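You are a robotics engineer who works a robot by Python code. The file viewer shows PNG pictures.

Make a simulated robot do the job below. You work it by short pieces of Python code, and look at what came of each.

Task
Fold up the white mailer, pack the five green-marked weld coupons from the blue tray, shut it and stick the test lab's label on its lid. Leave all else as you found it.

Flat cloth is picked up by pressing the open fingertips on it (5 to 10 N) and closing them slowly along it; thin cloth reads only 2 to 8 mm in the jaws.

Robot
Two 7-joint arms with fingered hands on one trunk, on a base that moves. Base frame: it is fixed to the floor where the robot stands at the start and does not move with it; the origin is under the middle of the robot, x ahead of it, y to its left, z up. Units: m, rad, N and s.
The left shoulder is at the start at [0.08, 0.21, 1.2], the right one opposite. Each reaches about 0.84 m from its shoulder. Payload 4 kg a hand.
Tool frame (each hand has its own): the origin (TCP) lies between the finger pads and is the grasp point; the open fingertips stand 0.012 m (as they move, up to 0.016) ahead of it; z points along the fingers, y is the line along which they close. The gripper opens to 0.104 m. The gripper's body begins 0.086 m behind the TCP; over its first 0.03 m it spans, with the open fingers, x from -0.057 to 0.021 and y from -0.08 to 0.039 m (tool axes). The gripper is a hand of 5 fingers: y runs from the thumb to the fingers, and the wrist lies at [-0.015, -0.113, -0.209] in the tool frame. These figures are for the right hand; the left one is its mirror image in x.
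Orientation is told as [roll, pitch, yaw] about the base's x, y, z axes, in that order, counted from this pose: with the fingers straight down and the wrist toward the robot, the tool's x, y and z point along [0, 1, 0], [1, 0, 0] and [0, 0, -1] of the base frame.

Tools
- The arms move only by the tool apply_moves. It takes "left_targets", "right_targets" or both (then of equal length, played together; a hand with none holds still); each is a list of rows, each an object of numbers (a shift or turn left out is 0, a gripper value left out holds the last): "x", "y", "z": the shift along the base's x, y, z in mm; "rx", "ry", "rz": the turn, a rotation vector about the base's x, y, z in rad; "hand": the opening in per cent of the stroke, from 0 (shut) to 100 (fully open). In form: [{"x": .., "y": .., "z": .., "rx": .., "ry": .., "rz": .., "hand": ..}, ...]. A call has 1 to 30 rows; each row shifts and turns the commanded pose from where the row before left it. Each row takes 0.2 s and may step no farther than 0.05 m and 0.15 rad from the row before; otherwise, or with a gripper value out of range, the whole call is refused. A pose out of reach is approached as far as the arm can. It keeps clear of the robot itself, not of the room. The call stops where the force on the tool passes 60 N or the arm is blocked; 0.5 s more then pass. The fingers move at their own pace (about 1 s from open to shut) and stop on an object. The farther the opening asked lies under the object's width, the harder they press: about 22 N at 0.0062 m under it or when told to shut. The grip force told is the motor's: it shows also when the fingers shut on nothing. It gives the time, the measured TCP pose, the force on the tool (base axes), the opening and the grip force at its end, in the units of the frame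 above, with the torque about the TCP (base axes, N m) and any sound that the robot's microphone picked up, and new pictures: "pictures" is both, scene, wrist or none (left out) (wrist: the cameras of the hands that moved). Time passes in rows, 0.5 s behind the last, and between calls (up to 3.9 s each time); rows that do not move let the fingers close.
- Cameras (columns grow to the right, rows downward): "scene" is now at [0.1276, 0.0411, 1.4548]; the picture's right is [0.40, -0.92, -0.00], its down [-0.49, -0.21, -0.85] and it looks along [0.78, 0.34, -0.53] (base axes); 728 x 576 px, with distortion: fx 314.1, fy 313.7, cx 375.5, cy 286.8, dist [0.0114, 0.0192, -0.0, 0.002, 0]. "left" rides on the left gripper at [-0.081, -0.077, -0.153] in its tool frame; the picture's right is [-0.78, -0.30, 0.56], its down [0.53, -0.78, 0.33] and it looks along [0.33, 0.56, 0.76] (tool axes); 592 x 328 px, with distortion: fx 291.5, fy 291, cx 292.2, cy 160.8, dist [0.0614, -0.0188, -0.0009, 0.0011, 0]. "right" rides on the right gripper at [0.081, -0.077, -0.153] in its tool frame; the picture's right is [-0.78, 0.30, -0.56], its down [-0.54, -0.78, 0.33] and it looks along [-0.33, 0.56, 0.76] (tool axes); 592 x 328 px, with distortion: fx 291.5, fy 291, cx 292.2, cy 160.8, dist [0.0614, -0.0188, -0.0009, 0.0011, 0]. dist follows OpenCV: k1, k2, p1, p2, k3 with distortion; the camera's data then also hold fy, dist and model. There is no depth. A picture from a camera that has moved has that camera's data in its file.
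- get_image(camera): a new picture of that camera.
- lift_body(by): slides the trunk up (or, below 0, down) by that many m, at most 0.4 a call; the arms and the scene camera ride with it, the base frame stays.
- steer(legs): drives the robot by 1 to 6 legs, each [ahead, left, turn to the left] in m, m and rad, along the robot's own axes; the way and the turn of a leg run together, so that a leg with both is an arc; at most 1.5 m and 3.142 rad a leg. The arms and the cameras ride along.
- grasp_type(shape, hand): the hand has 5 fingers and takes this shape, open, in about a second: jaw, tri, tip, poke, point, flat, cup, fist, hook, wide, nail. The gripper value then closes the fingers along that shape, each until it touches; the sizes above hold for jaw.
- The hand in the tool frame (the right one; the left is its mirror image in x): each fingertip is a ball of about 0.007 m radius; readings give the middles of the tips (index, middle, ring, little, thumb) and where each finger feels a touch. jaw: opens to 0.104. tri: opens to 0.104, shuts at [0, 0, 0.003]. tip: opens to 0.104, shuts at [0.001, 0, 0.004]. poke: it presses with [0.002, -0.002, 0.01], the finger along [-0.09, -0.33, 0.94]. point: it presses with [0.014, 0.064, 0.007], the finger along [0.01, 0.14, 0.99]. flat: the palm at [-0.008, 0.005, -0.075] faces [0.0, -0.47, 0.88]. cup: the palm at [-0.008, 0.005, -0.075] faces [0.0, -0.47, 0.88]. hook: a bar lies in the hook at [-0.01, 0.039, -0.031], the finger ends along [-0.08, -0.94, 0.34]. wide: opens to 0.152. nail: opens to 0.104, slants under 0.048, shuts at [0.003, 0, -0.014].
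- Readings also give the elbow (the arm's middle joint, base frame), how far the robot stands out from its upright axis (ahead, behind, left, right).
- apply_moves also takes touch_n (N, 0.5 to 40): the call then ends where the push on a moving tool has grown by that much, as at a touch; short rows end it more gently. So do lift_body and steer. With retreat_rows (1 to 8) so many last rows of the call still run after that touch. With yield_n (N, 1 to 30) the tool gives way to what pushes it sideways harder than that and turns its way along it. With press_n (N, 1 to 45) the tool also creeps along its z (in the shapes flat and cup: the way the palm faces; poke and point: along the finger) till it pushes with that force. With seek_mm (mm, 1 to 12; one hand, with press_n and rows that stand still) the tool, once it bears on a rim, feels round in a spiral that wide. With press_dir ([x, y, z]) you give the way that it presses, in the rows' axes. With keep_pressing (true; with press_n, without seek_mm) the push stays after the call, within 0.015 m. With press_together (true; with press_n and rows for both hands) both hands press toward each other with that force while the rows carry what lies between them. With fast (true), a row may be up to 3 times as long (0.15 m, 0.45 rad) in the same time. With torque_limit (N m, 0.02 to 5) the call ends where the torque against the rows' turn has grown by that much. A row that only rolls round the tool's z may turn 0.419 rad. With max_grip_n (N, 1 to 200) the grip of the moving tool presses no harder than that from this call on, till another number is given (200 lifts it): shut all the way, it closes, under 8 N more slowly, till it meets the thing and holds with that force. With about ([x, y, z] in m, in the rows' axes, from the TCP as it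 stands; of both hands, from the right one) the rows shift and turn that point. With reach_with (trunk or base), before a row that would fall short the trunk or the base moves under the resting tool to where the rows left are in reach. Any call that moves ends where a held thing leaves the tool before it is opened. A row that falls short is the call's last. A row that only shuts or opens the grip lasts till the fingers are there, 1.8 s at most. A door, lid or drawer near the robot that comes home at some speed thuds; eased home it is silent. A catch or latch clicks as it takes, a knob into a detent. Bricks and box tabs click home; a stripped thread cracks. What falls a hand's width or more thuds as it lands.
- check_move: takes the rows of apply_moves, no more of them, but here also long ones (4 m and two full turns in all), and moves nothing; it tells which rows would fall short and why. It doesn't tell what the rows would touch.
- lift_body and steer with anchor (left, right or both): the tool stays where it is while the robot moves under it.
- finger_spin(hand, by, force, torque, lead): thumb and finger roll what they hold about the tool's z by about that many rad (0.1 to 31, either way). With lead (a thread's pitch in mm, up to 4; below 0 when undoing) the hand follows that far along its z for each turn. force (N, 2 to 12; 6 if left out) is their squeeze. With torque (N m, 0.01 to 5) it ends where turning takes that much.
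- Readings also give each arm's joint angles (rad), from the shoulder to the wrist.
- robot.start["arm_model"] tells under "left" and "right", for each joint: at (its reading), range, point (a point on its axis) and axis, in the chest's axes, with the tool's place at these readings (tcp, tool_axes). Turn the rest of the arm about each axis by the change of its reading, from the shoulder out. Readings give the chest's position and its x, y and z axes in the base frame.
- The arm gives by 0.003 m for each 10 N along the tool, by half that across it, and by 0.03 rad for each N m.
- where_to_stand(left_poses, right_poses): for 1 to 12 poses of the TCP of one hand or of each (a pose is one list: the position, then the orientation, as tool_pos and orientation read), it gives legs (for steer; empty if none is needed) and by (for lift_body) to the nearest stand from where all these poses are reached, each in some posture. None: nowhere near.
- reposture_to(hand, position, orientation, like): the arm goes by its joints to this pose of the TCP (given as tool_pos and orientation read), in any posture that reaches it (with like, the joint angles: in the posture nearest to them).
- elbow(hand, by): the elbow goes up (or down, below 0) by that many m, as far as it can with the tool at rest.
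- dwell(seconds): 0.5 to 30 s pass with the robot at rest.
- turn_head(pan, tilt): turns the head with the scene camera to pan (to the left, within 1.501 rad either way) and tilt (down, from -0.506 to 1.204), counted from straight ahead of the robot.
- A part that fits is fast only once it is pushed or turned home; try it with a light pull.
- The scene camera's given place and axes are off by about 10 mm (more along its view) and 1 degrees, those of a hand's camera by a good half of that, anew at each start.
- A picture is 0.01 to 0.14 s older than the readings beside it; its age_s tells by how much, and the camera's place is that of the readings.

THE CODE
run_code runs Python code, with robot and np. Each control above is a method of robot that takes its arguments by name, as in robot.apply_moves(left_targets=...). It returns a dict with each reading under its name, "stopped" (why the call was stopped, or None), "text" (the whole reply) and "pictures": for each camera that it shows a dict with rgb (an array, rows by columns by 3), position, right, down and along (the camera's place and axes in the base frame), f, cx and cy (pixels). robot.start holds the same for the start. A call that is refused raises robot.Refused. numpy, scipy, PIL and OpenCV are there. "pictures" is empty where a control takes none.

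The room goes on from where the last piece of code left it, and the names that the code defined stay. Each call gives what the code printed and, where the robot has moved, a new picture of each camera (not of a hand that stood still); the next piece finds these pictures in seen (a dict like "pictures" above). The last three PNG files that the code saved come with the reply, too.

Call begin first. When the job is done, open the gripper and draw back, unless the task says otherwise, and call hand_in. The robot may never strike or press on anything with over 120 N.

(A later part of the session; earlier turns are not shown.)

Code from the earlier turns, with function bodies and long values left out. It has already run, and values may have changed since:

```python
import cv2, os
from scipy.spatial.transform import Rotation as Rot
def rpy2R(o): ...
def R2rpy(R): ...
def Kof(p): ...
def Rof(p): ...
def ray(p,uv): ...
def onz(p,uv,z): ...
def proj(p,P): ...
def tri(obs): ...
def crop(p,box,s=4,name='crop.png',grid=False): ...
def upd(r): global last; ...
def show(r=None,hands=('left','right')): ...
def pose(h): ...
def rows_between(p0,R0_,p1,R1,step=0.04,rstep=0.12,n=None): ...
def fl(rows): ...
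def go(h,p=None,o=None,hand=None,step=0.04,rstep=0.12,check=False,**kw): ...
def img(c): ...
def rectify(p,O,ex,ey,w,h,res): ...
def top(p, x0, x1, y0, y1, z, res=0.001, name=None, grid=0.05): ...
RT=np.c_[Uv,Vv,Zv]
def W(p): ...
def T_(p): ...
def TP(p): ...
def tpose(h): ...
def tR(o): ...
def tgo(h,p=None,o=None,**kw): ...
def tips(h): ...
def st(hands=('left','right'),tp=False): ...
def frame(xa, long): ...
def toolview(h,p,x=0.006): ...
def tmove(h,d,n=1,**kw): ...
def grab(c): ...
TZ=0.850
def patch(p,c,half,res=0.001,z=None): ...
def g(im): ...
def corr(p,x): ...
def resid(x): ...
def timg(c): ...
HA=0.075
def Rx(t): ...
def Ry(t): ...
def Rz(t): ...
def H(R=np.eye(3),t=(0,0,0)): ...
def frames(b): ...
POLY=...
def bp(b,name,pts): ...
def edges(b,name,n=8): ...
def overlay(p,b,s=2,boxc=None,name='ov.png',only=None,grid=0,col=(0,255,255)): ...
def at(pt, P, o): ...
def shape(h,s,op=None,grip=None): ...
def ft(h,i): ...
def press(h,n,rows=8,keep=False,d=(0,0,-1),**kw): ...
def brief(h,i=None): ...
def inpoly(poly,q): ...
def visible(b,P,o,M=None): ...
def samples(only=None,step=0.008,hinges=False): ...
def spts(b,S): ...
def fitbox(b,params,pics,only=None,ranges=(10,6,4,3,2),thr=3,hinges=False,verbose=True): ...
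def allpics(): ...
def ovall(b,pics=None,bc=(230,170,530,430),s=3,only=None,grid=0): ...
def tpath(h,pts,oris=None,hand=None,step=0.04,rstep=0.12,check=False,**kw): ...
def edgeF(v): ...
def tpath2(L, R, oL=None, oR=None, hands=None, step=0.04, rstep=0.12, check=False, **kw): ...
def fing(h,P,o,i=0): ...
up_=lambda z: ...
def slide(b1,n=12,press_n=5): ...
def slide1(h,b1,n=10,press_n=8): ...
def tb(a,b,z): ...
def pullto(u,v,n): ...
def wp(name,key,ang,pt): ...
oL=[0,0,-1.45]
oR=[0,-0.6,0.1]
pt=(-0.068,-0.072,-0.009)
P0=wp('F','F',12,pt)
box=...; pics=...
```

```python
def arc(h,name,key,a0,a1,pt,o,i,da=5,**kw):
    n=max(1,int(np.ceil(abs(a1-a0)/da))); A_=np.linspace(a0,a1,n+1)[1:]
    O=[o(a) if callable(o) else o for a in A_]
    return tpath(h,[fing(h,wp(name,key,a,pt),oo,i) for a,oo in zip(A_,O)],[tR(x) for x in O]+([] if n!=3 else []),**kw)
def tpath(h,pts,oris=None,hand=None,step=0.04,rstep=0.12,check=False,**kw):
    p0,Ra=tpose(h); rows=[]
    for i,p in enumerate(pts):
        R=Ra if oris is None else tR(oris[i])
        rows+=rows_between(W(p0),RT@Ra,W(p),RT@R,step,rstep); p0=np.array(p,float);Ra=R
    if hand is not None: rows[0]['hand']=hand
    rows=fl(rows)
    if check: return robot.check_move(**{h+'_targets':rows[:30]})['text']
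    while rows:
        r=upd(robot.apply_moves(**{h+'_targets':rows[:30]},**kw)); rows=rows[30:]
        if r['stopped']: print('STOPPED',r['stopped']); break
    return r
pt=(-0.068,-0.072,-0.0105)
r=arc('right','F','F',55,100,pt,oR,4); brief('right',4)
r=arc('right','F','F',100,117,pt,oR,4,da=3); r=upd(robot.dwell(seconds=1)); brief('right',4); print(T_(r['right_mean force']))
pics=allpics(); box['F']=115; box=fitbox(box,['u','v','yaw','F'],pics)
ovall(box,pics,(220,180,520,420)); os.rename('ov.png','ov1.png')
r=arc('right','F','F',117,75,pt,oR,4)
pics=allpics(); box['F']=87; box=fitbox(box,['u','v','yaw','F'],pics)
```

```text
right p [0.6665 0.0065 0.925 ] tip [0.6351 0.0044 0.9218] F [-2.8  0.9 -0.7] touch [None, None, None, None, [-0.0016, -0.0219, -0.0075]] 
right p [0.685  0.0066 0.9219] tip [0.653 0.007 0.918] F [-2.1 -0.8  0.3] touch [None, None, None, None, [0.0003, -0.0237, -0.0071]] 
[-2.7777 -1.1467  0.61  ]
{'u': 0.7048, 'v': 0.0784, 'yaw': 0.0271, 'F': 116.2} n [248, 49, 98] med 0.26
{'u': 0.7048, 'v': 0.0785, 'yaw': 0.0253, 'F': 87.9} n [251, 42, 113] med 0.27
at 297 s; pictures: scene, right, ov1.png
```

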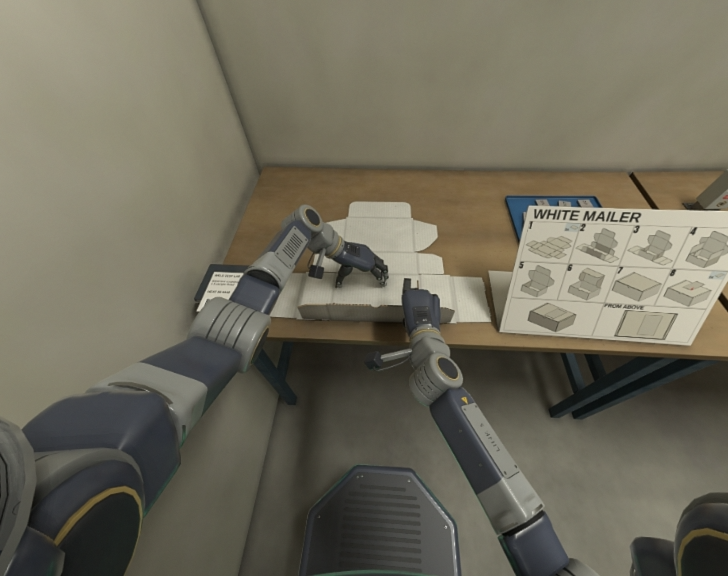

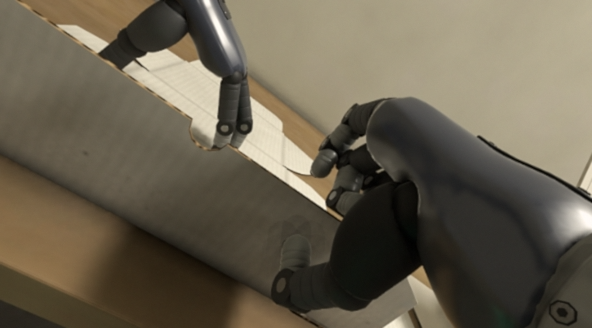

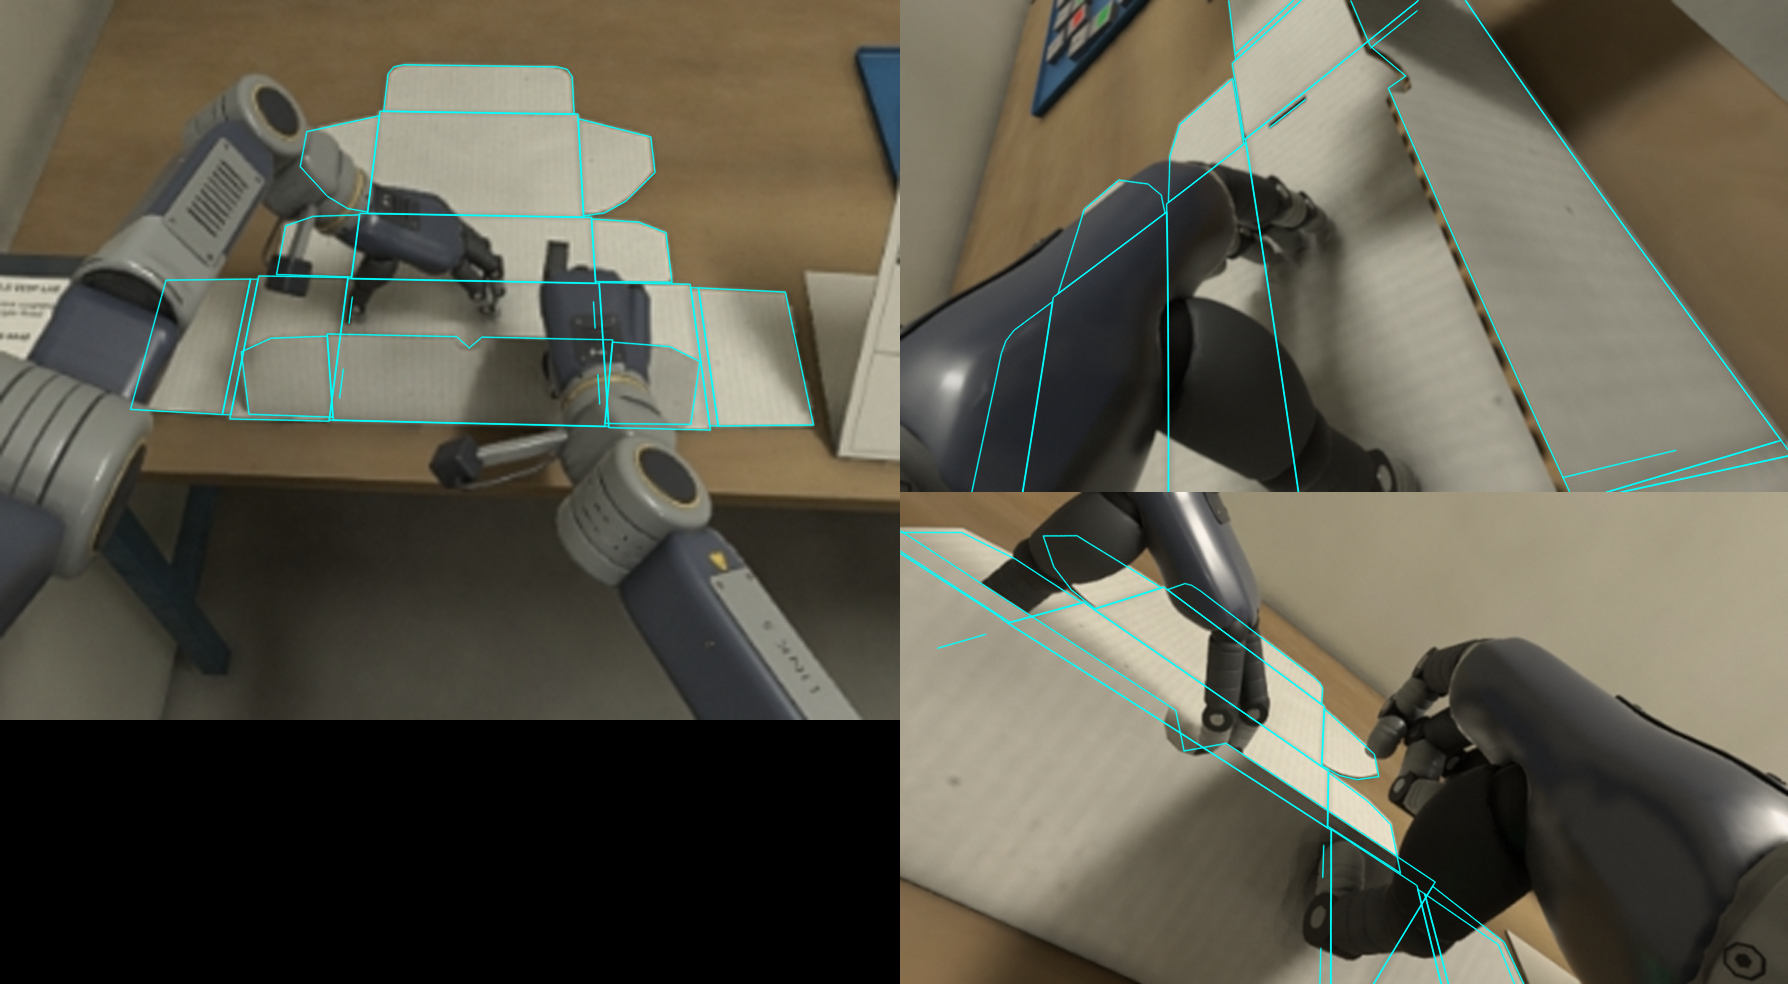

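```python
r=arc('right','F','F',75,110,pt,oR,4); r=arc('right','F','F',110,120,pt,oR,4,da=2.5); brief('right',4)
r=arc('right','F','F',120,78,pt,oR,4)
pics=allpics(); box['F']=90; box=fitbox(box,['u','v','yaw','F'],pics)
r=tmove('right',[-0.0,0,0.06],3)
r=tmove('left',[0,0,0.13],5)
r=tgo('left',[0.72,0.26,1.03],[0,0,0])
st()
```

```text
right p [0.6867 0.006  0.9207] tip [0.6542 0.0039 0.9167] F [-2.6 -0.   0.4] touch [None, None, None, None, [-0.0031, -0.0226, -0.0066]] 
{'u': 0.7049, 'v': 0.0781, 'yaw': 0.0271, 'F': 89.9} n [255, 42, 106] med 0.45
err left [0.0043 0.0025 0.0006]
t 311.5 stopped None
left jaw p [0.7239 0.2631 1.0306] o [-0.004  0.002 -0.004] F [-0.4  0.3  0.1] w 0.0944 g 0.0 q [0.347, 0.63, -0.384, 1.546, 0.201, -1.484, 0.094] elb [0.367 0.31  1.065]
right nail p [0.6442 0.0082 0.9802] o [-0.002 -0.598  0.099] F [ 0.3 -0.1 -0.1] w 0.0427 g 0.0 q [0.096, -0.047, -0.651, 1.773, -0.763, -0.661, 0.768] elb [ 0.182 -0.179  1.02 ]
   left joints allow a turn about the tool's z of : [2.094, -2.443]
at 312 s; pictures: scene, right, left
```

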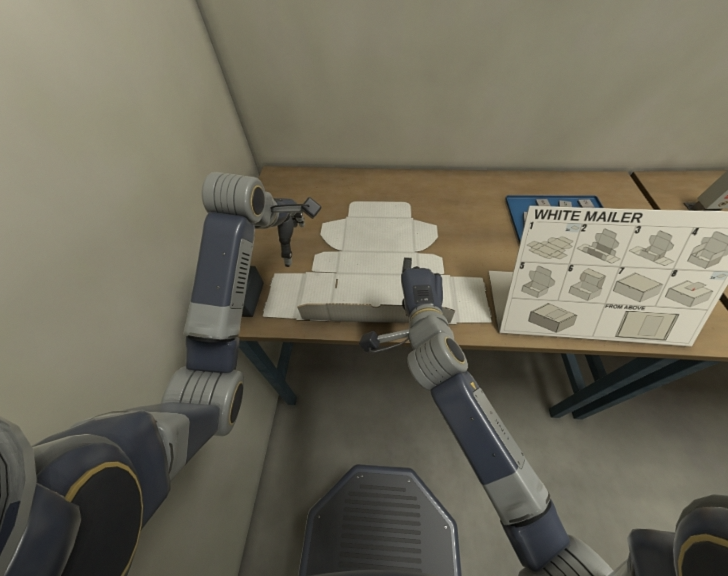

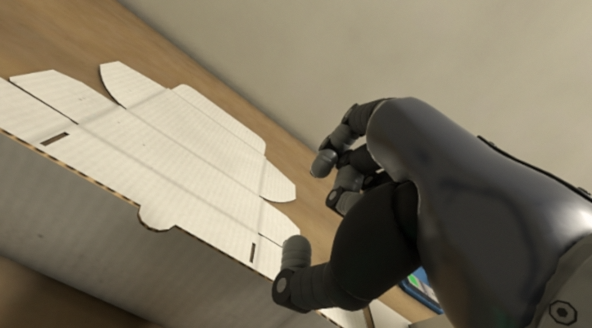

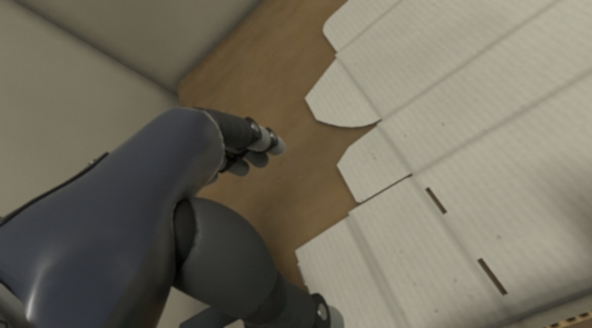

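```python
def seg(a,b,ra,rb=None,n=None):
    a=np.array(a,float);b=np.array(b,float);rb=ra if rb is None else rb
    n=n or max(2,int(np.linalg.norm(b-a)/0.008)+1)
    return [np.r_[a+(b-a)*t,ra+(rb-ra)*t] for t in np.linspace(0,1,n)]
def chain(P,R):
    o=[]
    for i in range(len(P)-1): o+=seg(P[i],P[i+1],R[i],R[i+1])
    return o
FX=[0.008,-0.010,-0.027,-0.043]
def handmodel(sh,op=100):
    parts={}
    parts['wrist']=seg((-0.04,-0.113,-0.209),(0.01,-0.113,-0.209),0.042)+seg((-0.015,-0.10,-0.19),(-0.015,-0.06,-0.14),0.032)
    parts['cam']=seg((0.088,-0.088,-0.168),(0.088,-0.088,-0.168),0.025,n=2)+seg((0.0,-0.09,-0.18),(0.088,-0.09,-0.175),0.009)
    parts['palm']=sum([seg((x*0.8-0.003,-0.04,-0.115),(x,0.026,-0.083+0.05*min(0,x+0.02)),0.016,0.012) for x in FX],[])
    K=[(x,0.028,-0.083) for x in FX]; rf=[0.009,0.008,0.0075,0.007]; rt=[0.014,0.011,0.009,0.007]
    curl=lambda i:chain([K[i],(FX[i],0.030,-0.033-0.005*(i-1)),(FX[i],0.005,-0.031-0.006*(i-1)),(FX[i]+0.002,-0.005,-0.046-0.007*(i-1))],rf)
    w=0.007+0.052*op/100; TB=(0.004,-0.03,-0.10)
    def straight(i):
        z=[0.004,0.004,0,-0.018][i]
        return chain([K[i],(FX[i],0.022+(w-0.007)*(0.42 if i==0 else 0.7),-0.04+min(z,0)*0.5),(FX[i],0.013+(w-0.007)*(0.72 if i==0 else 0.94),z-0.018),(FX[i],w,z)],rf)
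    thumbj=chain([TB,(0.006,-0.03-0.25*(w-0.007),-0.056),(0.003,-0.018-0.73*(w-0.007),-0.021),(0,-w,0.002)],rt)
    if sh=='jaw': F=[straight(i) for i in range(4)]; T=thumbj
    if sh=='tri': F=[straight(0),straight(1),curl(2),curl(3)]; T=thumbj
    if sh=='tip': F=[straight(0)]+[curl(i) for i in (1,2,3)]; T=thumbj
    if sh=='poke': F=[chain([K[0],(0.006,0.017,-0.037),(0.004,0.008,-0.013),(0.003,0.001,0.004)],rf)]+[curl(i) for i in (1,2,3)]; T=chain([TB,(0.01,-0.044,-0.053),(0.012,-0.02,-0.027),(0.008,0,-0.039)],rt)
    if sh=='point': F=[chain([K[0],(0.011,0.053,-0.044),(0.013,0.063,-0.019),(0.0137,0.0647,0)],rf)]+[chain([K[i],(FX[i],0.02,-0.035-0.005*(i-1)),(FX[i],-0.004,-0.037-0.006*(i-1)),(FX[i],-0.009,-0.053-0.005*(i-1))],rf) for i in (1,2,3)]; T=chain([TB,(0.016,-0.012,-0.06),(0.02,0.015,-0.036),(0.018,0.033,-0.027)],rt)
    if sh=='nail':
        w=0.006+0.055*op/100
        F=[chain([K[0],(0.005,0.037+0.8*(w-0.006),-0.04),(0.003,w+0.015,-0.021),(0.001,w,-0.0146)],rf)]+[curl(i) for i in (1,2,3)]; T=chain([TB,(0.006,-0.04-0.3*(w-0.006),-0.055),(0.003,-w-0.024,-0.023),(0.001,-w,-0.0145)],rt)
    if sh=='flat':
        tp=[[0.0109,0.0953,-0.0236],[-0.0109,0.1014,-0.0151],[-0.033,0.0938,-0.0207],[-0.0545,0.0668,-0.0282]]
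        F=[seg(K[i],tp[i],0.009,0.007) for i in range(4)]; T=chain([TB,(0.03,0.005,-0.07),(0.0456,0.053,-0.0459)],[0.014,0.011,0.007])
    for n,f in zip(('index','middle','ring','little'),F): parts[n]=f
    parts['thumb']=T
    return {k:np.array(v) for k,v in parts.items()}
def polydist(poly,q):
    poly=np.array(poly);A=poly;B=np.roll(poly,-1,0);d=B-A
    t=np.clip(((q[:,None]-A)*d).sum(2)/(d*d).sum(1),0,1); D=np.linalg.norm(q[:,None]-(A+t[...,None]*d),axis=2).min(1)
    return np.where(inpoly(poly,q),0,D)
OBST={'disp':([0.60,0.384,0.85],[0.735,0.50,0.935]),'wall':([-1,0.535,0],[3,1,3]),'backwall':([1.28,-3,0],[2,1,3]),'table':([0.574,-0.8,0.8],[1.26,0.52,0.85])}
def clear(h,p,o,sh,op=100,b=None,thr=0.008):
    b=b or box; R=tR(o); M=frames(b); out=[]
    for n,S in handmodel(sh,op).items():
        P=S[:,:3]*([1,1,1] if h=='right' else [-1,1,1]); P=P@R.T+p
        for k in POLY:
            Mi=np.linalg.inv(M[k]);Q=P@Mi[:3,:3].T+Mi[:3,3]
            d=(np.hypot(polydist(POLY[k],Q[:,:2]),Q[:,2])-S[:,3]-0.0015).min()
            if d<thr: out.append((n,k,round(d*1000)))
        for k,(lo,hi) in OBST.items():
            d=(np.linalg.norm(np.maximum(0,np.maximum(np.array(lo)-P,P-np.array(hi))),axis=1)-S[:,3]).min()
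            if d<thr: out.append((n,k,round(d*1000)))
        # card: leaning plate v<-0.223
        t=np.clip(((P[:,0]-0.615)*0.485+(P[:,2]-0.85)*0.875),0,0.30); C=np.c_[0.615+0.485*t,np.clip(P[:,1],-0.66,-0.223),0.85+0.875*t]
        d=(np.linalg.norm(P-C,axis=1)-S[:,3]).min()
        if d<thr+0.01: out.append((n,'card',round(d*1000)))
    return out
def upb(**k): b=dict(box); b.update(k); return b
shape('right','jaw',40)
r=tgo('right',[0.56,0.05,1.0],[0,-0.3,0])
shape('left','nail',40)
r=upd(robot.steer(legs=[[0.15,0.05,0]])); print(T_([*r['robot x, y, heading'][:2],0]),r['robot x, y, heading']); st()
pics=allpics(); box=fitbox(box,['u','v','yaw','F'],pics)
oR=[0.25,-0.1,box['yaw']]
G=bp(box,'F',(-0.062,0.095)); print(G,tR(oR)@[-0.015,-0.113,-0.209],clear('right',G,oR,'jaw',40))
print(tpath('right',[G+up_(0.06),G],[oR]*2,check=True))
```

```text
[0.2851 0.0947 0.    ] [0.2962, 0.0501, -0.156]
t 322.0 stopped None
left nail p [0.8708 0.3141 1.0306] o [-0.004  0.004 -0.004] F [-0.7  0.3  0.3] w 0.0422 g 0.1 q [0.347, 0.63, -0.384, 1.548, 0.201, -1.482, 0.093] elb [0.515 0.36  1.069]
right jaw p [0.7097 0.0994 1.0021] o [-0.001 -0.302  0.001] F [-0.5 -0.5  1.2] w 0.0425 g 0.0 q [-0.035, 0.133, -0.895, 1.936, -0.634, -1.407, 0.857] elb [ 0.393 -0.135  1.019]
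{'u': 0.7049, 'v': 0.079, 'yaw': 0.0255, 'F': 89.4} n [265, 66, 112] med 0.28
[0.6269 0.172  0.914 ] [-0.1306 -0.0696  0.1865] []
every row is in reach
right fingertips at the last pose, as now bent (base frame): [[0.674, 0.078, 0.913], [0.672, 0.061, 0.909], [0.67, 0.045, 0.909], [0.67, 0.026, 0.917], [0.617, 0.079, 0.907]]
at 322 s; pictures: scene, right, left
```

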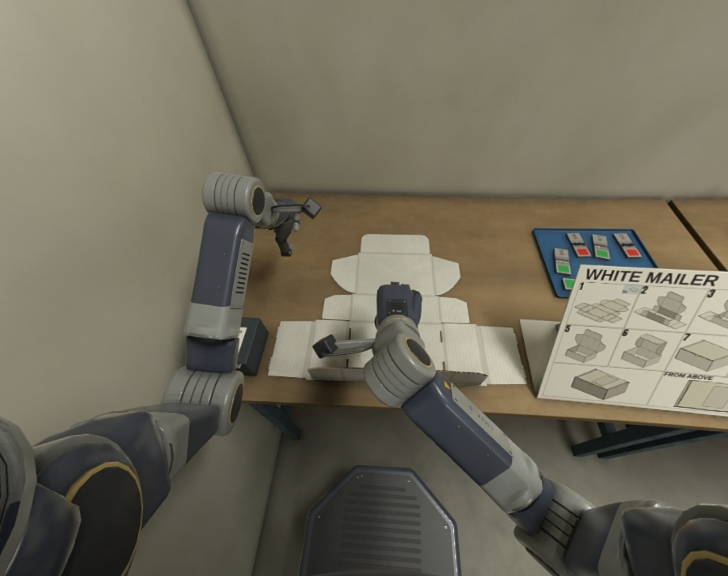

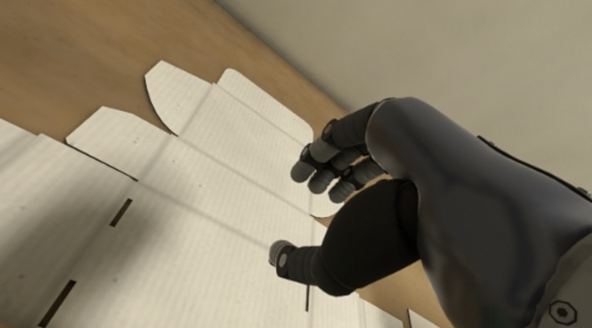

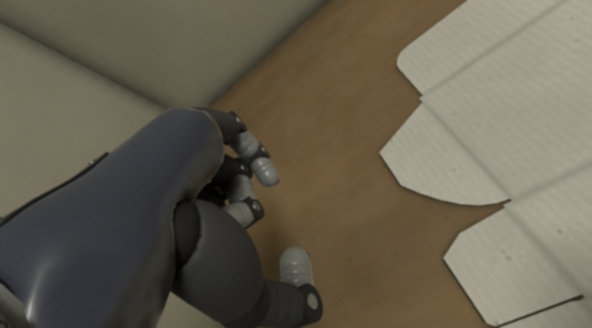

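```python
oL=[0,-0.5,-0.9]
dirL=np.array([np.cos(-0.9),np.sin(-0.9),0])
Pw=tb(0.209,0.154,0.06)-dirL*0.06
print(tpath('left',[fing('left',Pw,oL,4)],[oL],check=True)[:100],clear('left',fing('left',Pw,oL,4),oL,'nail',40))
r=tgo('left',fing('left',Pw,oL,4),oL)
r=tpath('right',[G+up_(0.06),G],[oR]*2,step=0.02); brief('right',4)
r=upd(robot.apply_moves(right_targets=[{'hand':0}],max_grip_n=10)); st(tp=True)
```

```text
every row is in reach
left fingertips at the last pose, as now bent (base frame): [[0.931, 0.105, 0. []
right p [0.6255 0.1712 0.9136] tip [0.5965 0.1713 0.9078] F [-0.4  0.8 -0.3] touch None 
t 328.9 stopped None
left nail p [0.8926 0.2594 0.9099] o [ 0.003 -0.499 -0.902] F [-0.3  0.1 -0.1] w 0.0422 g 0.0 q [0.463, 0.538, -0.314, 0.948, 1.309, -1.101, -1.477] elb [0.483 0.367 1.053]
[[0.902  0.244  0.9353]
 [0.8838 0.2852 0.9488]
 [0.8925 0.3    0.9548]
 [0.8981 0.3113 0.9597]
 [0.8717 0.2847 0.9098]]
right jaw p [0.6253 0.1714 0.914 ] o [ 0.25  -0.099  0.03 ] F [0.9 1.  1.3] w 0.0 g 9.5 q [-0.101, -0.075, -0.885, 1.819, -0.55, -1.152, 1.073] elb [ 0.328 -0.138  1.022]
[[0.6288 0.1785 0.9129]
 [0.6297 0.1618 0.9073]
 [0.6293 0.1444 0.9063]
 [0.6286 0.1267 0.9154]
 [0.6159 0.1726 0.91  ]]
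   left_mean force : [-0.04, 0.02, -0.07]
   right_mean force : [0.0, -0.06, 0.08]
   right_touch : [[0.0065, -0.0018, 0.0028], [-0.0114, -0.0025, 0.0037], [-0.0274, -0.003, 0.0007], [-0.043, -0.0031, -0.0119], [-0.0001, -0.0052, 0.003]]
   right joints allow a turn about the tool's z of : [1.222, -4.712]
at 329 s; pictures: scene, right, left
```

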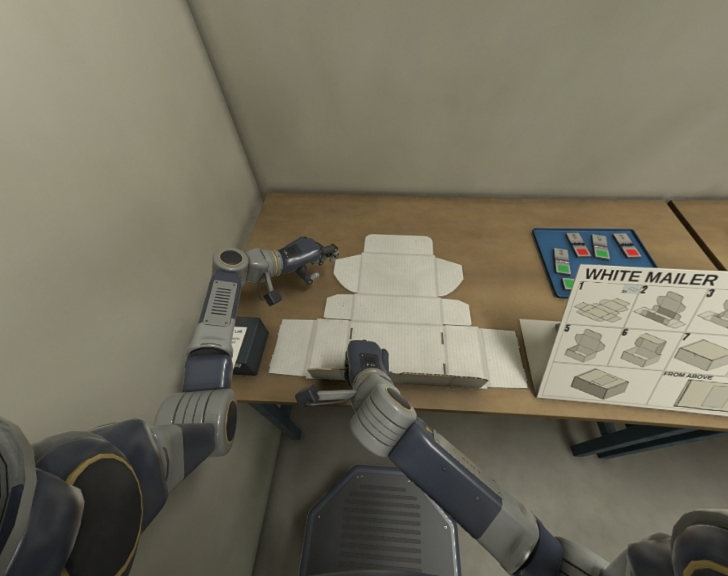

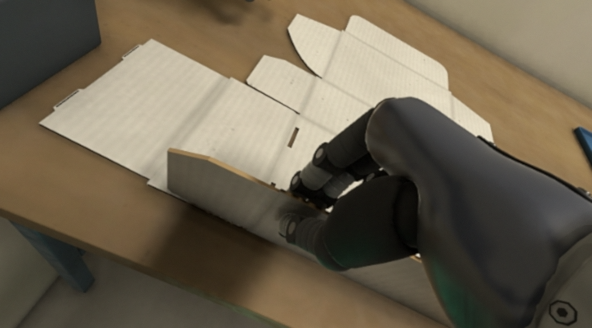

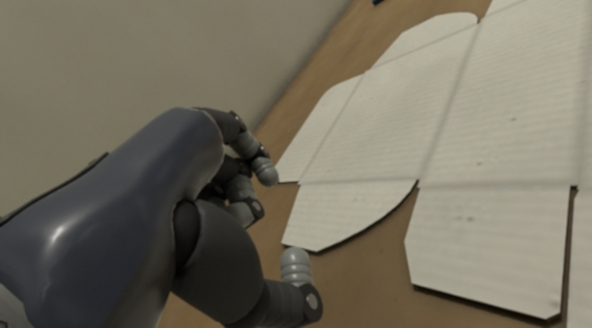

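```python
pics=allpics(); box=fitbox(box,['u','v','yaw','F'],pics)
def rotpath(h,P0,axis,ang,n):
    p,R=tpose(h); axis=np.array(axis,float);axis/=np.linalg.norm(axis); PP=[];OO=[]
    for t in np.linspace(0,ang,n+1)[1:]:
        Q=Rot.from_rotvec(axis*t).as_matrix(); PP.append(P0+Q@(p-P0));OO.append(Q@R)
    return PP,OO
def rotbox(b,P0,axis,ang):
    axis=np.array(axis,float);axis/=np.linalg.norm(axis);Q=Rot.from_rotvec(axis*ang).as_matrix()
    M=frames(b)['base'];t=P0+Q@(M[:3,3]-P0);e=Rot.from_matrix(Q@M[:3,:3]).as_euler('xyz')
    b=dict(b);b.update(u=t[0],v=t[1],z=t[2],roll=e[0],pitch=e[1],yaw=e[2]);return b
Pa=tb(0.07,-0.284,0);Pb=tb(0.378,-0.09,0)
p_grip=tpose('right'); box0=dict(box)
PP,OO=rotpath('right',Pa,Pb-Pa,0.13,10); print(PP[-1])
r=tpath('right',PP,OO); brief('right',4)
pics=allpics(); b=rotbox(box,Pa,Pb-Pa,0.13)
b=fitbox(b,['u','v','z','yaw','roll','pitch','F','B','lid','oR','oL'],pics,ranges=(12,8,6,4,3,2))
print(bp(b,'dL',(0.053,0.049)))
ovall(b,pics,(220,200,540,440))
```

```text
{'u': 0.7033, 'v': 0.0789, 'yaw': -0.0059, 'F': 86.6} n [269, 93, 149] med 0.48
[0.6314 0.1615 0.965 ]
right p [0.6337 0.1616 0.9652] tip [0.624  0.1632 0.9621] F [-0.3  0.3 -0.2] touch [[0.0059, -0.0007, 0.0031], [-0.0119, -0.002, 0.0038], [-0.0272, -0.0035, -0.0009], None, [-0.0002, -0.0044, 0.0025]] 
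{'u': 0.6989, 'v': 0.0717, 'z': 0.891, 'yaw': -0.0409, 'roll': 0.0932, 'pitch': 0.0901, 'F': 86.0, 'B': -0.6, 'lid': 2.1, 'oR': -0.5, 'oL': -0.5} n [239, 87, 155] med 0.27
[0.9144 0.2163 0.8871]
at 331 s; pictures: scene, right, ov.png
```

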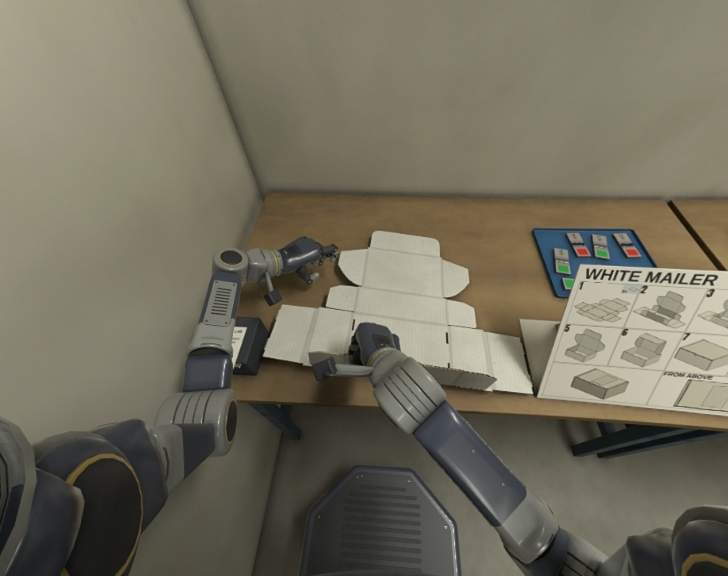

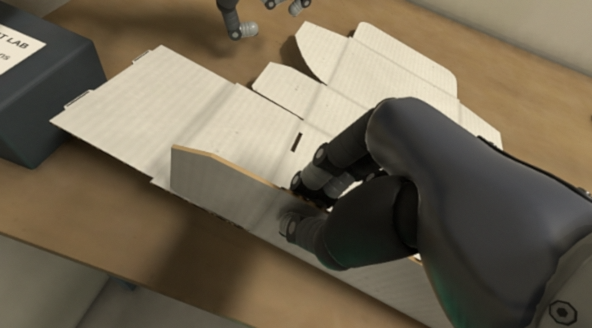

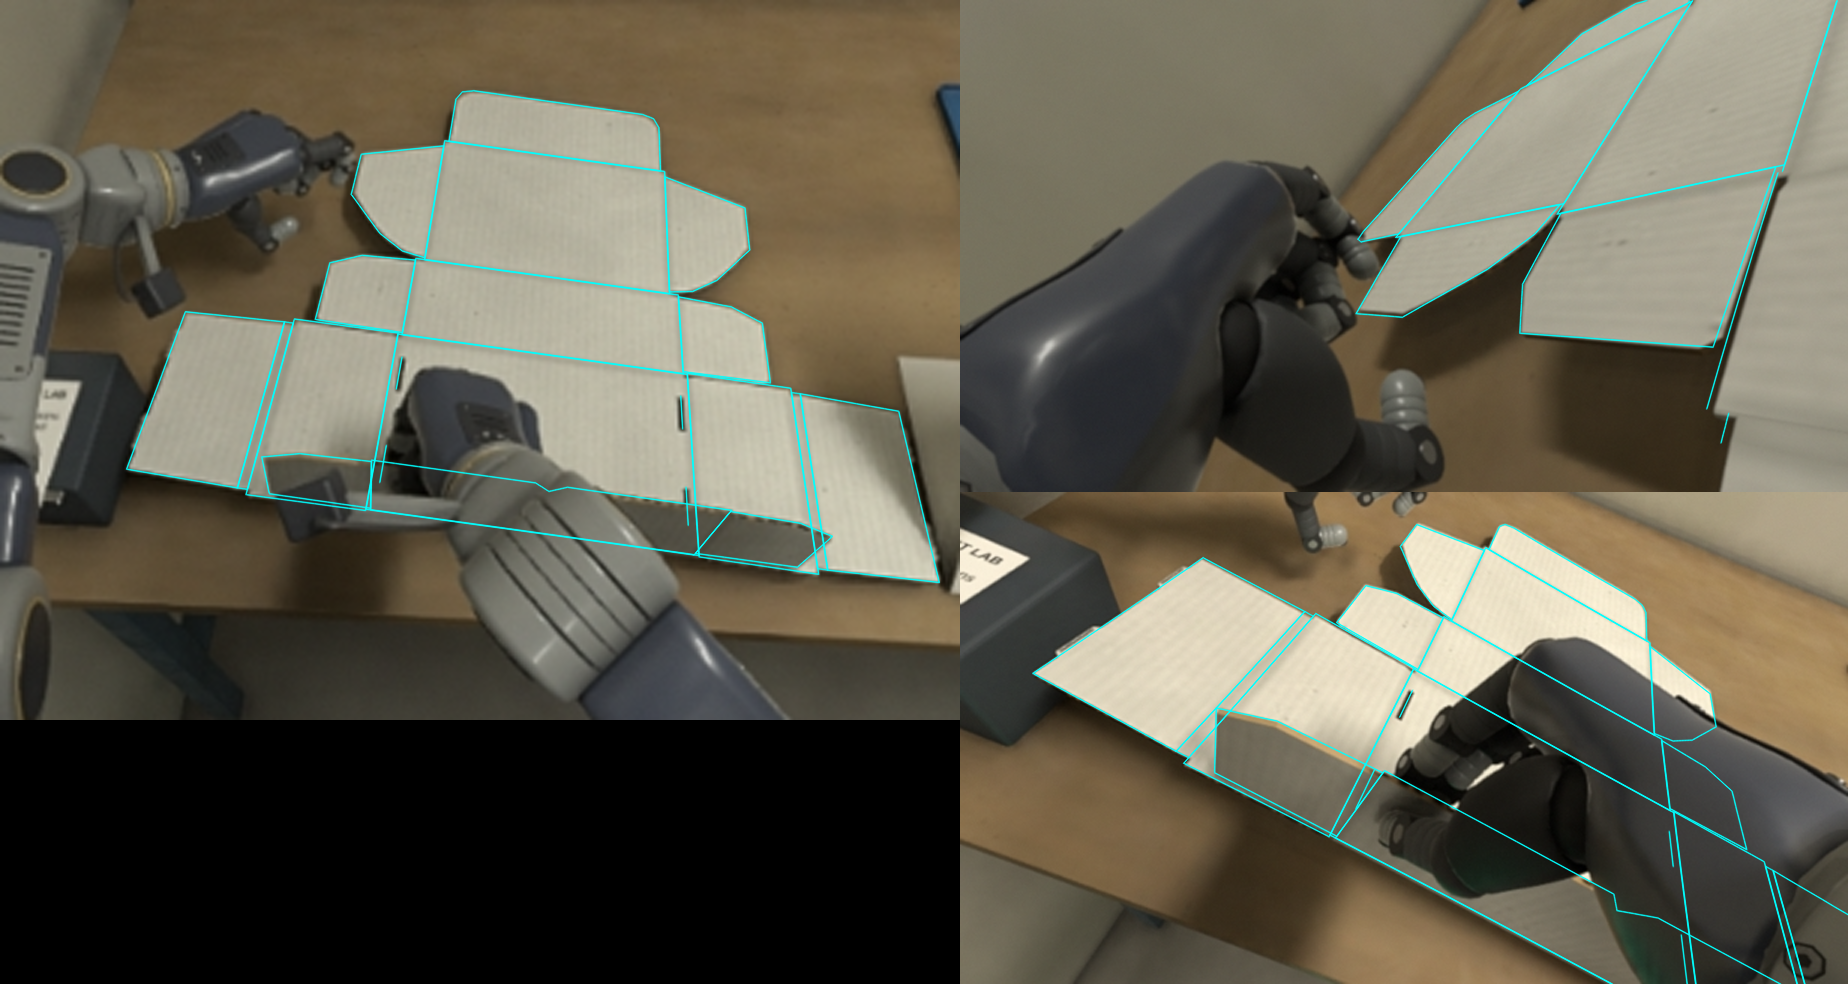

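```python
Pt=bp(b,'dL',(0.056,0.047)); Pt[2]=0.872
oL=[0,-0.5,-0.93]; dirL=np.array([np.cos(-0.93),np.sin(-0.93),0])
path=[Pt-dirL*0.065,Pt-dirL*0.03,Pt]
for P in path: print(clear('left',fing('left',P,oL,4),oL,'nail',40,b))
r=tpath('left',[fing('left',P,oL,4) for P in path],[oL]*3,step=0.012); brief('left',4)
a=timg('left')
# lower the blank
PP,OO=rotpath('right',Pa,Pb-Pa,-0.12,10)
r=tpath('right',PP,OO); brief('right',4); brief('left',4)
pics=allpics(); b2=upb(B=7,z=TZ+0.004,yaw=-0.02)
b2=fitbox(b2,['u','v','z','yaw','roll','pitch','F','B','lid','dL'],pics,ranges=(12,8,6,4,3,2))
ovall(b2,pics,(220,200,540,440))
```

```text
[('index', 'dL', 1)]
[('index', 'dL', 5), ('middle', 'dL', 5)]
[('thumb', 'dL', 2)]
left p [0.9374 0.1893 0.8725] tip [0.9172 0.2151 0.8724] F [ 0.3  0.1 -0.3] touch None 
right p [0.6274 0.1717 0.9182] tip [0.618  0.173  0.9143] F [-0.3 -0.8  0.5] touch [[0.0065, -0.0005, 0.0038], [-0.0112, -0.0021, 0.0038], [-0.0269, -0.0027, -0.0005], None, [-0.0013, -0.004, 0.0018]] 
left p [0.937  0.1896 0.8724] tip [0.9168 0.2155 0.8722] F [-0.6  0.2 -1.1] touch [None, None, None, None, [-0.0017, -0.0246, -0.0203]] 
{'u': 0.6985, 'v': 0.0731, 'z': 0.8628, 'yaw': -0.0547, 'roll': 0.0208, 'pitch': -0.0305, 'F': 86.3, 'B': 3.1, 'lid': -0.0, 'dL': -29.4} n [244, 37, 135] med 0.26
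at 336 s; pictures: scene, right, left, ov.png
```

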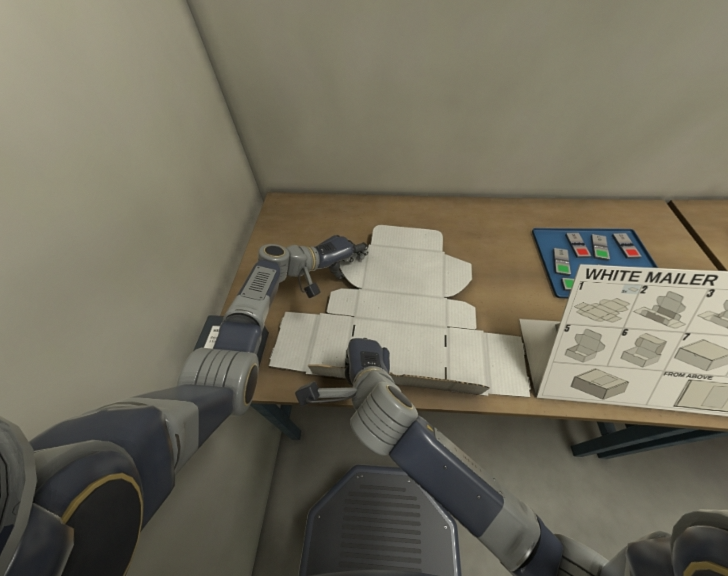

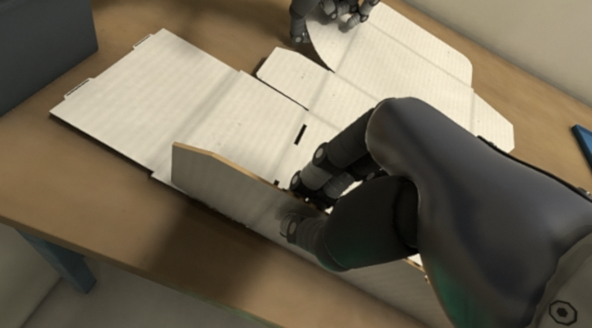

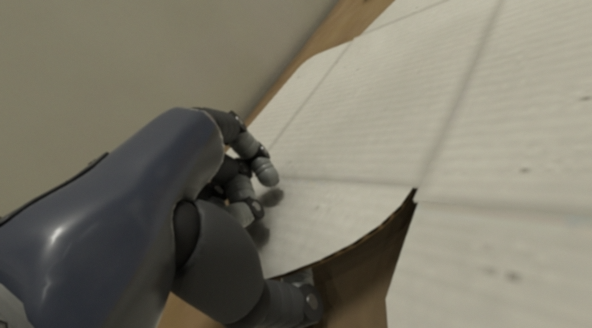

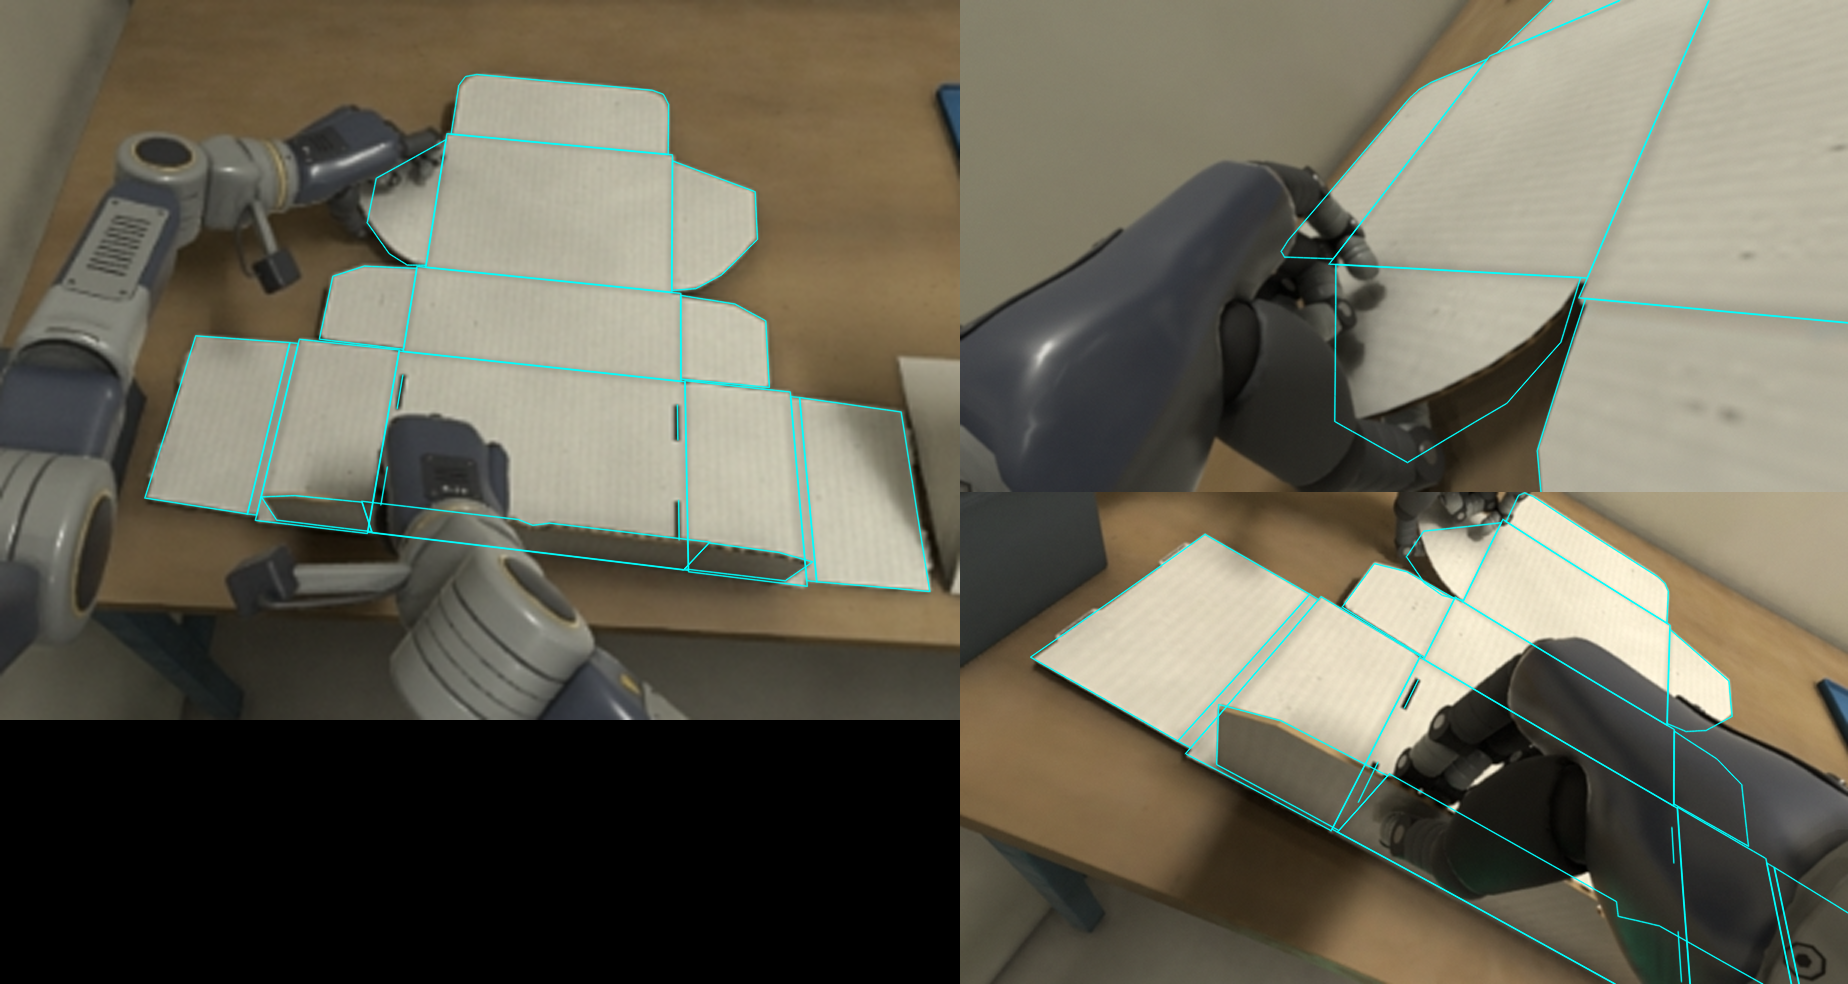

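```python
b2['dL']=0
r=upd(robot.apply_moves(right_targets=[{'hand':30}],max_grip_n=200))
r=tmove('right',[0,0,0.06],3)
shape('right','jaw',80)
box.update(u=b2['u'],v=b2['v'],yaw=b2['yaw'],F=88,B=10)
oR=[0,0,0.9]
C=tb(0.012,-0.02,0.017)
print(clear('right',C,oR,'jaw',80),clear('right',C,oR,'jaw',80,upb(B=50)))
r=tgo('right',C+up_(0.10),oR); r=tgo('right',C+up_(0.012),oR,step=0.02)
r=press('right',22,14,keep=True); brief('right',4); brief('left',4)
pics=allpics(); box=fitbox(box,['u','v','yaw','F','B','lid'],pics,only=[k for k in POLY if k!='dL'])
ovall(box,pics,(220,200,540,440))
ax=frames(box)['base'][:3,1]; Ph=bp(box,'base',(HA,0))
PP,OO=rotpath('left',Ph,ax,-np.radians(38),12)
for i in (3,7,11): print(PP[i],clear('left',PP[i],OO[i],'nail',40,upb(B=box['B']+38*(i+1)/12)))
print(tpath('left',PP,OO,check=True)[:300])
```

```text
[('index', 'base', 3), ('index', 'table', 6), ('middle', 'base', 3), ('middle', 'table', 6), ('ring', 'base', 7), ('thumb', 'base', 5)] [('index', 'base', 3), ('index', 'table', 6), ('middle', 'base', 3), ('middle', 'table', 6), ('ring', 'base', 7), ('thumb', 'base', 5)]
right p [0.7118 0.0519 0.8651] tip [0.6807 0.0135 0.8606] F [-1.8 -1.2 22.6] touch [None, [-0.0077, 0.0493, 0.0123], None, None, [0.0038, -0.0562, 0.0098]] 
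left p [0.9372 0.1901 0.8729] tip [0.9148 0.2142 0.8724] F [ 1.7  1.3 -1.7] touch [None, None, None, None, [-0.0045, -0.0259, -0.0213]] 
{'u': 0.6985, 'v': 0.074, 'yaw': -0.0614, 'F': 89.4, 'B': 10.5, 'lid': -1.8} n [220, 29, 52] med 0.26
[0.9288 0.1906 0.9066] [('thumb', 'dL', -6)]
[0.9133 0.1915 0.9377] [('thumb', 'dL', -6)]
[0.8913 0.1929 0.9646] [('thumb', 'dL', -6)]
every row is in reach
left fingertips at the last pose, as now bent (base frame): [[0.902, 0.041, 0.991], [0.886, 0.086, 0.989], [0.892, 0.1, 0.998], [0.896, 0.11, 1.004], [0.899, 0.08, 0.949]]
at 348 s; pictures: scene, right, ov.png
```

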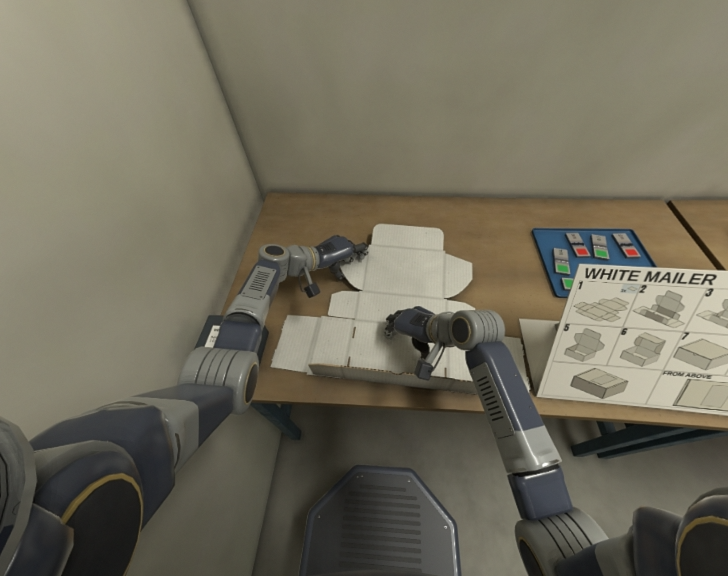

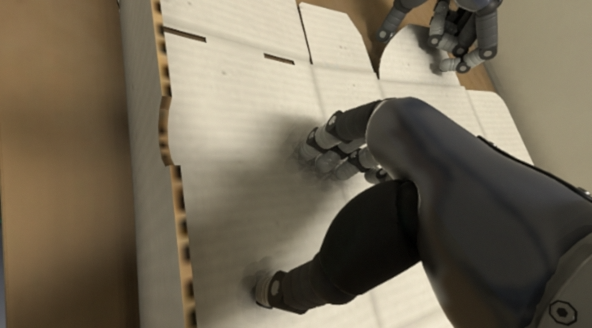

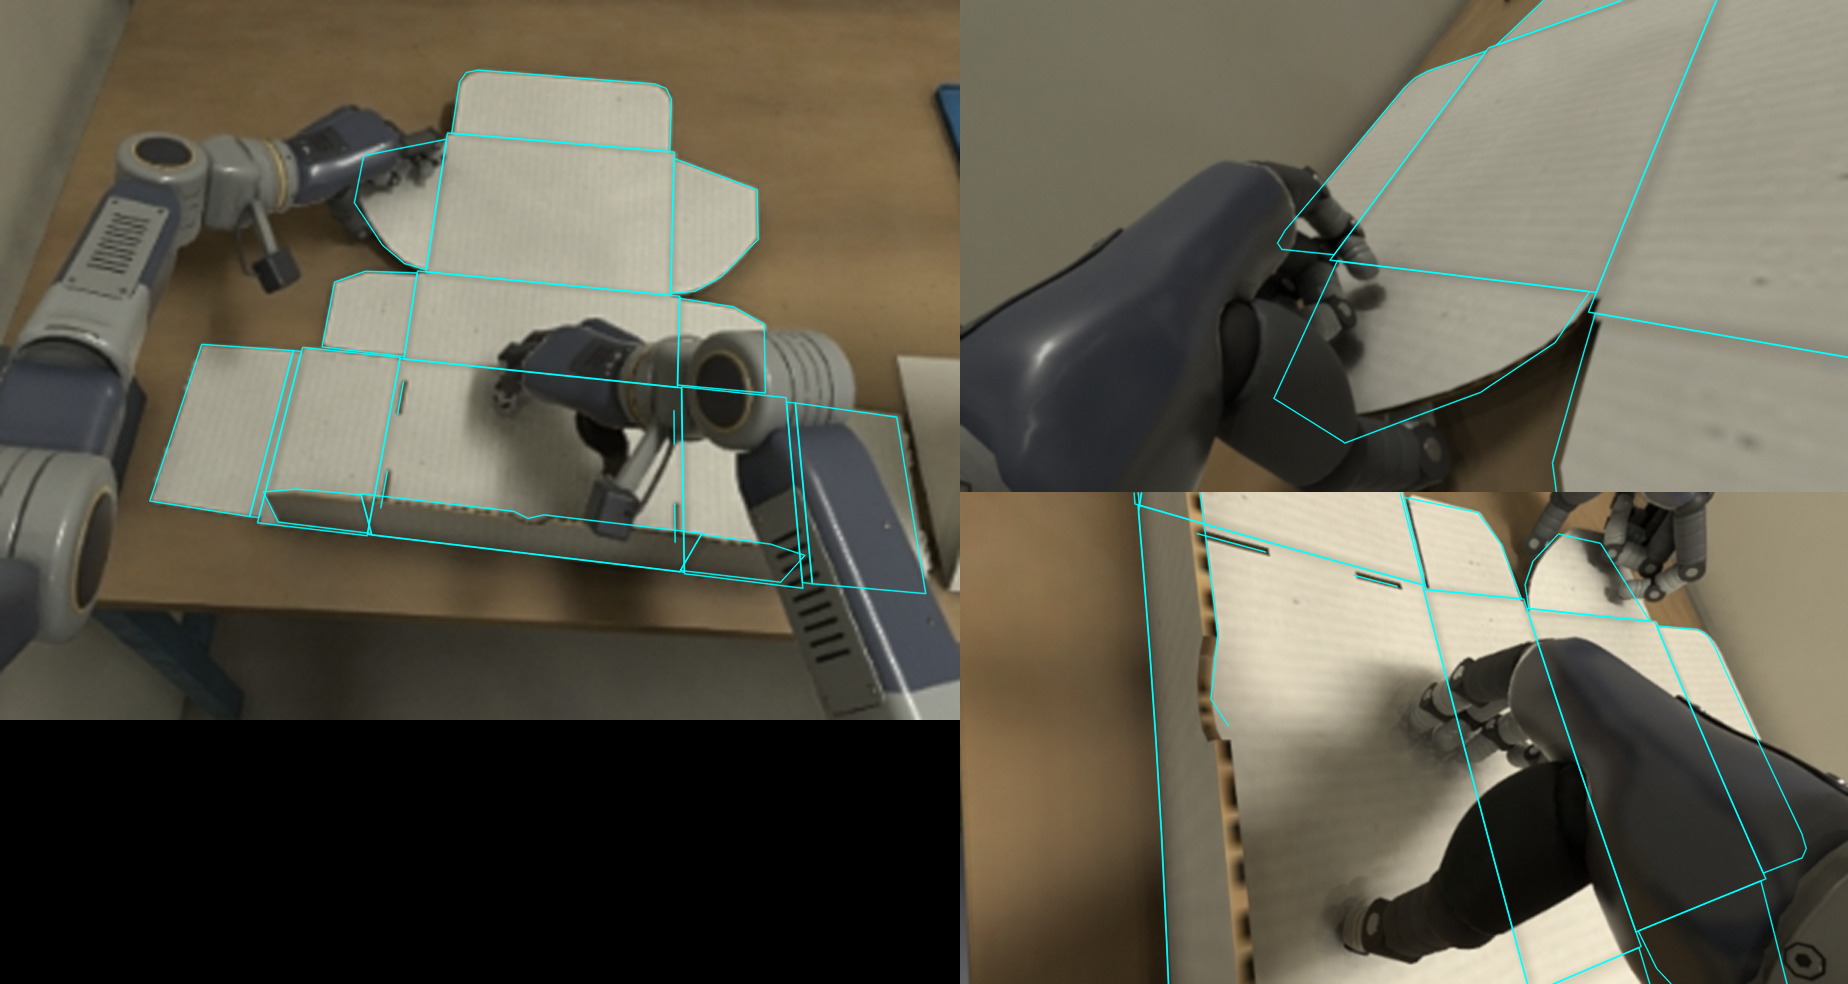

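```python
p,R=tpose('left'); tp=tips('left')[4]; PP=[];OO=[]
for t in np.linspace(0,1,15)[1:]:
    Q=Rot.from_rotvec(-ax*np.radians(44)*t).as_matrix(); Q2=Rot.from_rotvec(-ax*np.radians(36)*t).as_matrix()
    PP.append(Ph+Q@(tp-Ph)+Q2@(p-tp));OO.append(Q2@R)
print(clear('left',PP[-1],OO[-1],'nail',40,upb(B=52,dL=8),thr=0.015))
r=tpath('left',PP[:7],OO[:7]); brief('left',4); print(T_(r['left_elbow']))
r=tpath('left',PP[7:],OO[7:]); brief('left',4); print(T_(r['left_elbow']))
pics=allpics(); box.update(B=52,lid=0,dL=6); box=fitbox(box,['u','v','yaw','B','lid','dL'],pics,ranges=(12,8,6,4,3,2))
ovall(box,pics,(220,170,540,440))
```

```text
[('index', 'dL', 11), ('middle', 'dL', 12), ('ring', 'dL', 12), ('little', 'dL', 13), ('thumb', 'dL', -4)]
left p [0.9195 0.1899 0.9275] tip [0.8985 0.214  0.9196] F [ 0.6  0.6 -2.9] touch [None, None, None, None, [-0.0049, -0.0239, -0.0198]] 
[0.4798 0.3346 1.0466]
left p [0.8802 0.1938 0.9746] tip [0.8629 0.2178 0.9596] F [ 1.5  0.2 -0.7] touch [None, None, None, None, [-0.0071, -0.025, -0.0192]] 
[0.4229 0.3192 1.0268]
{'u': 0.6976, 'v': 0.0735, 'yaw': -0.0624, 'B': 42.3, 'lid': 5.5, 'dL': 31.7} n [233, 49, 23] med 0.25
at 352 s; pictures: scene, left, ov.png
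```

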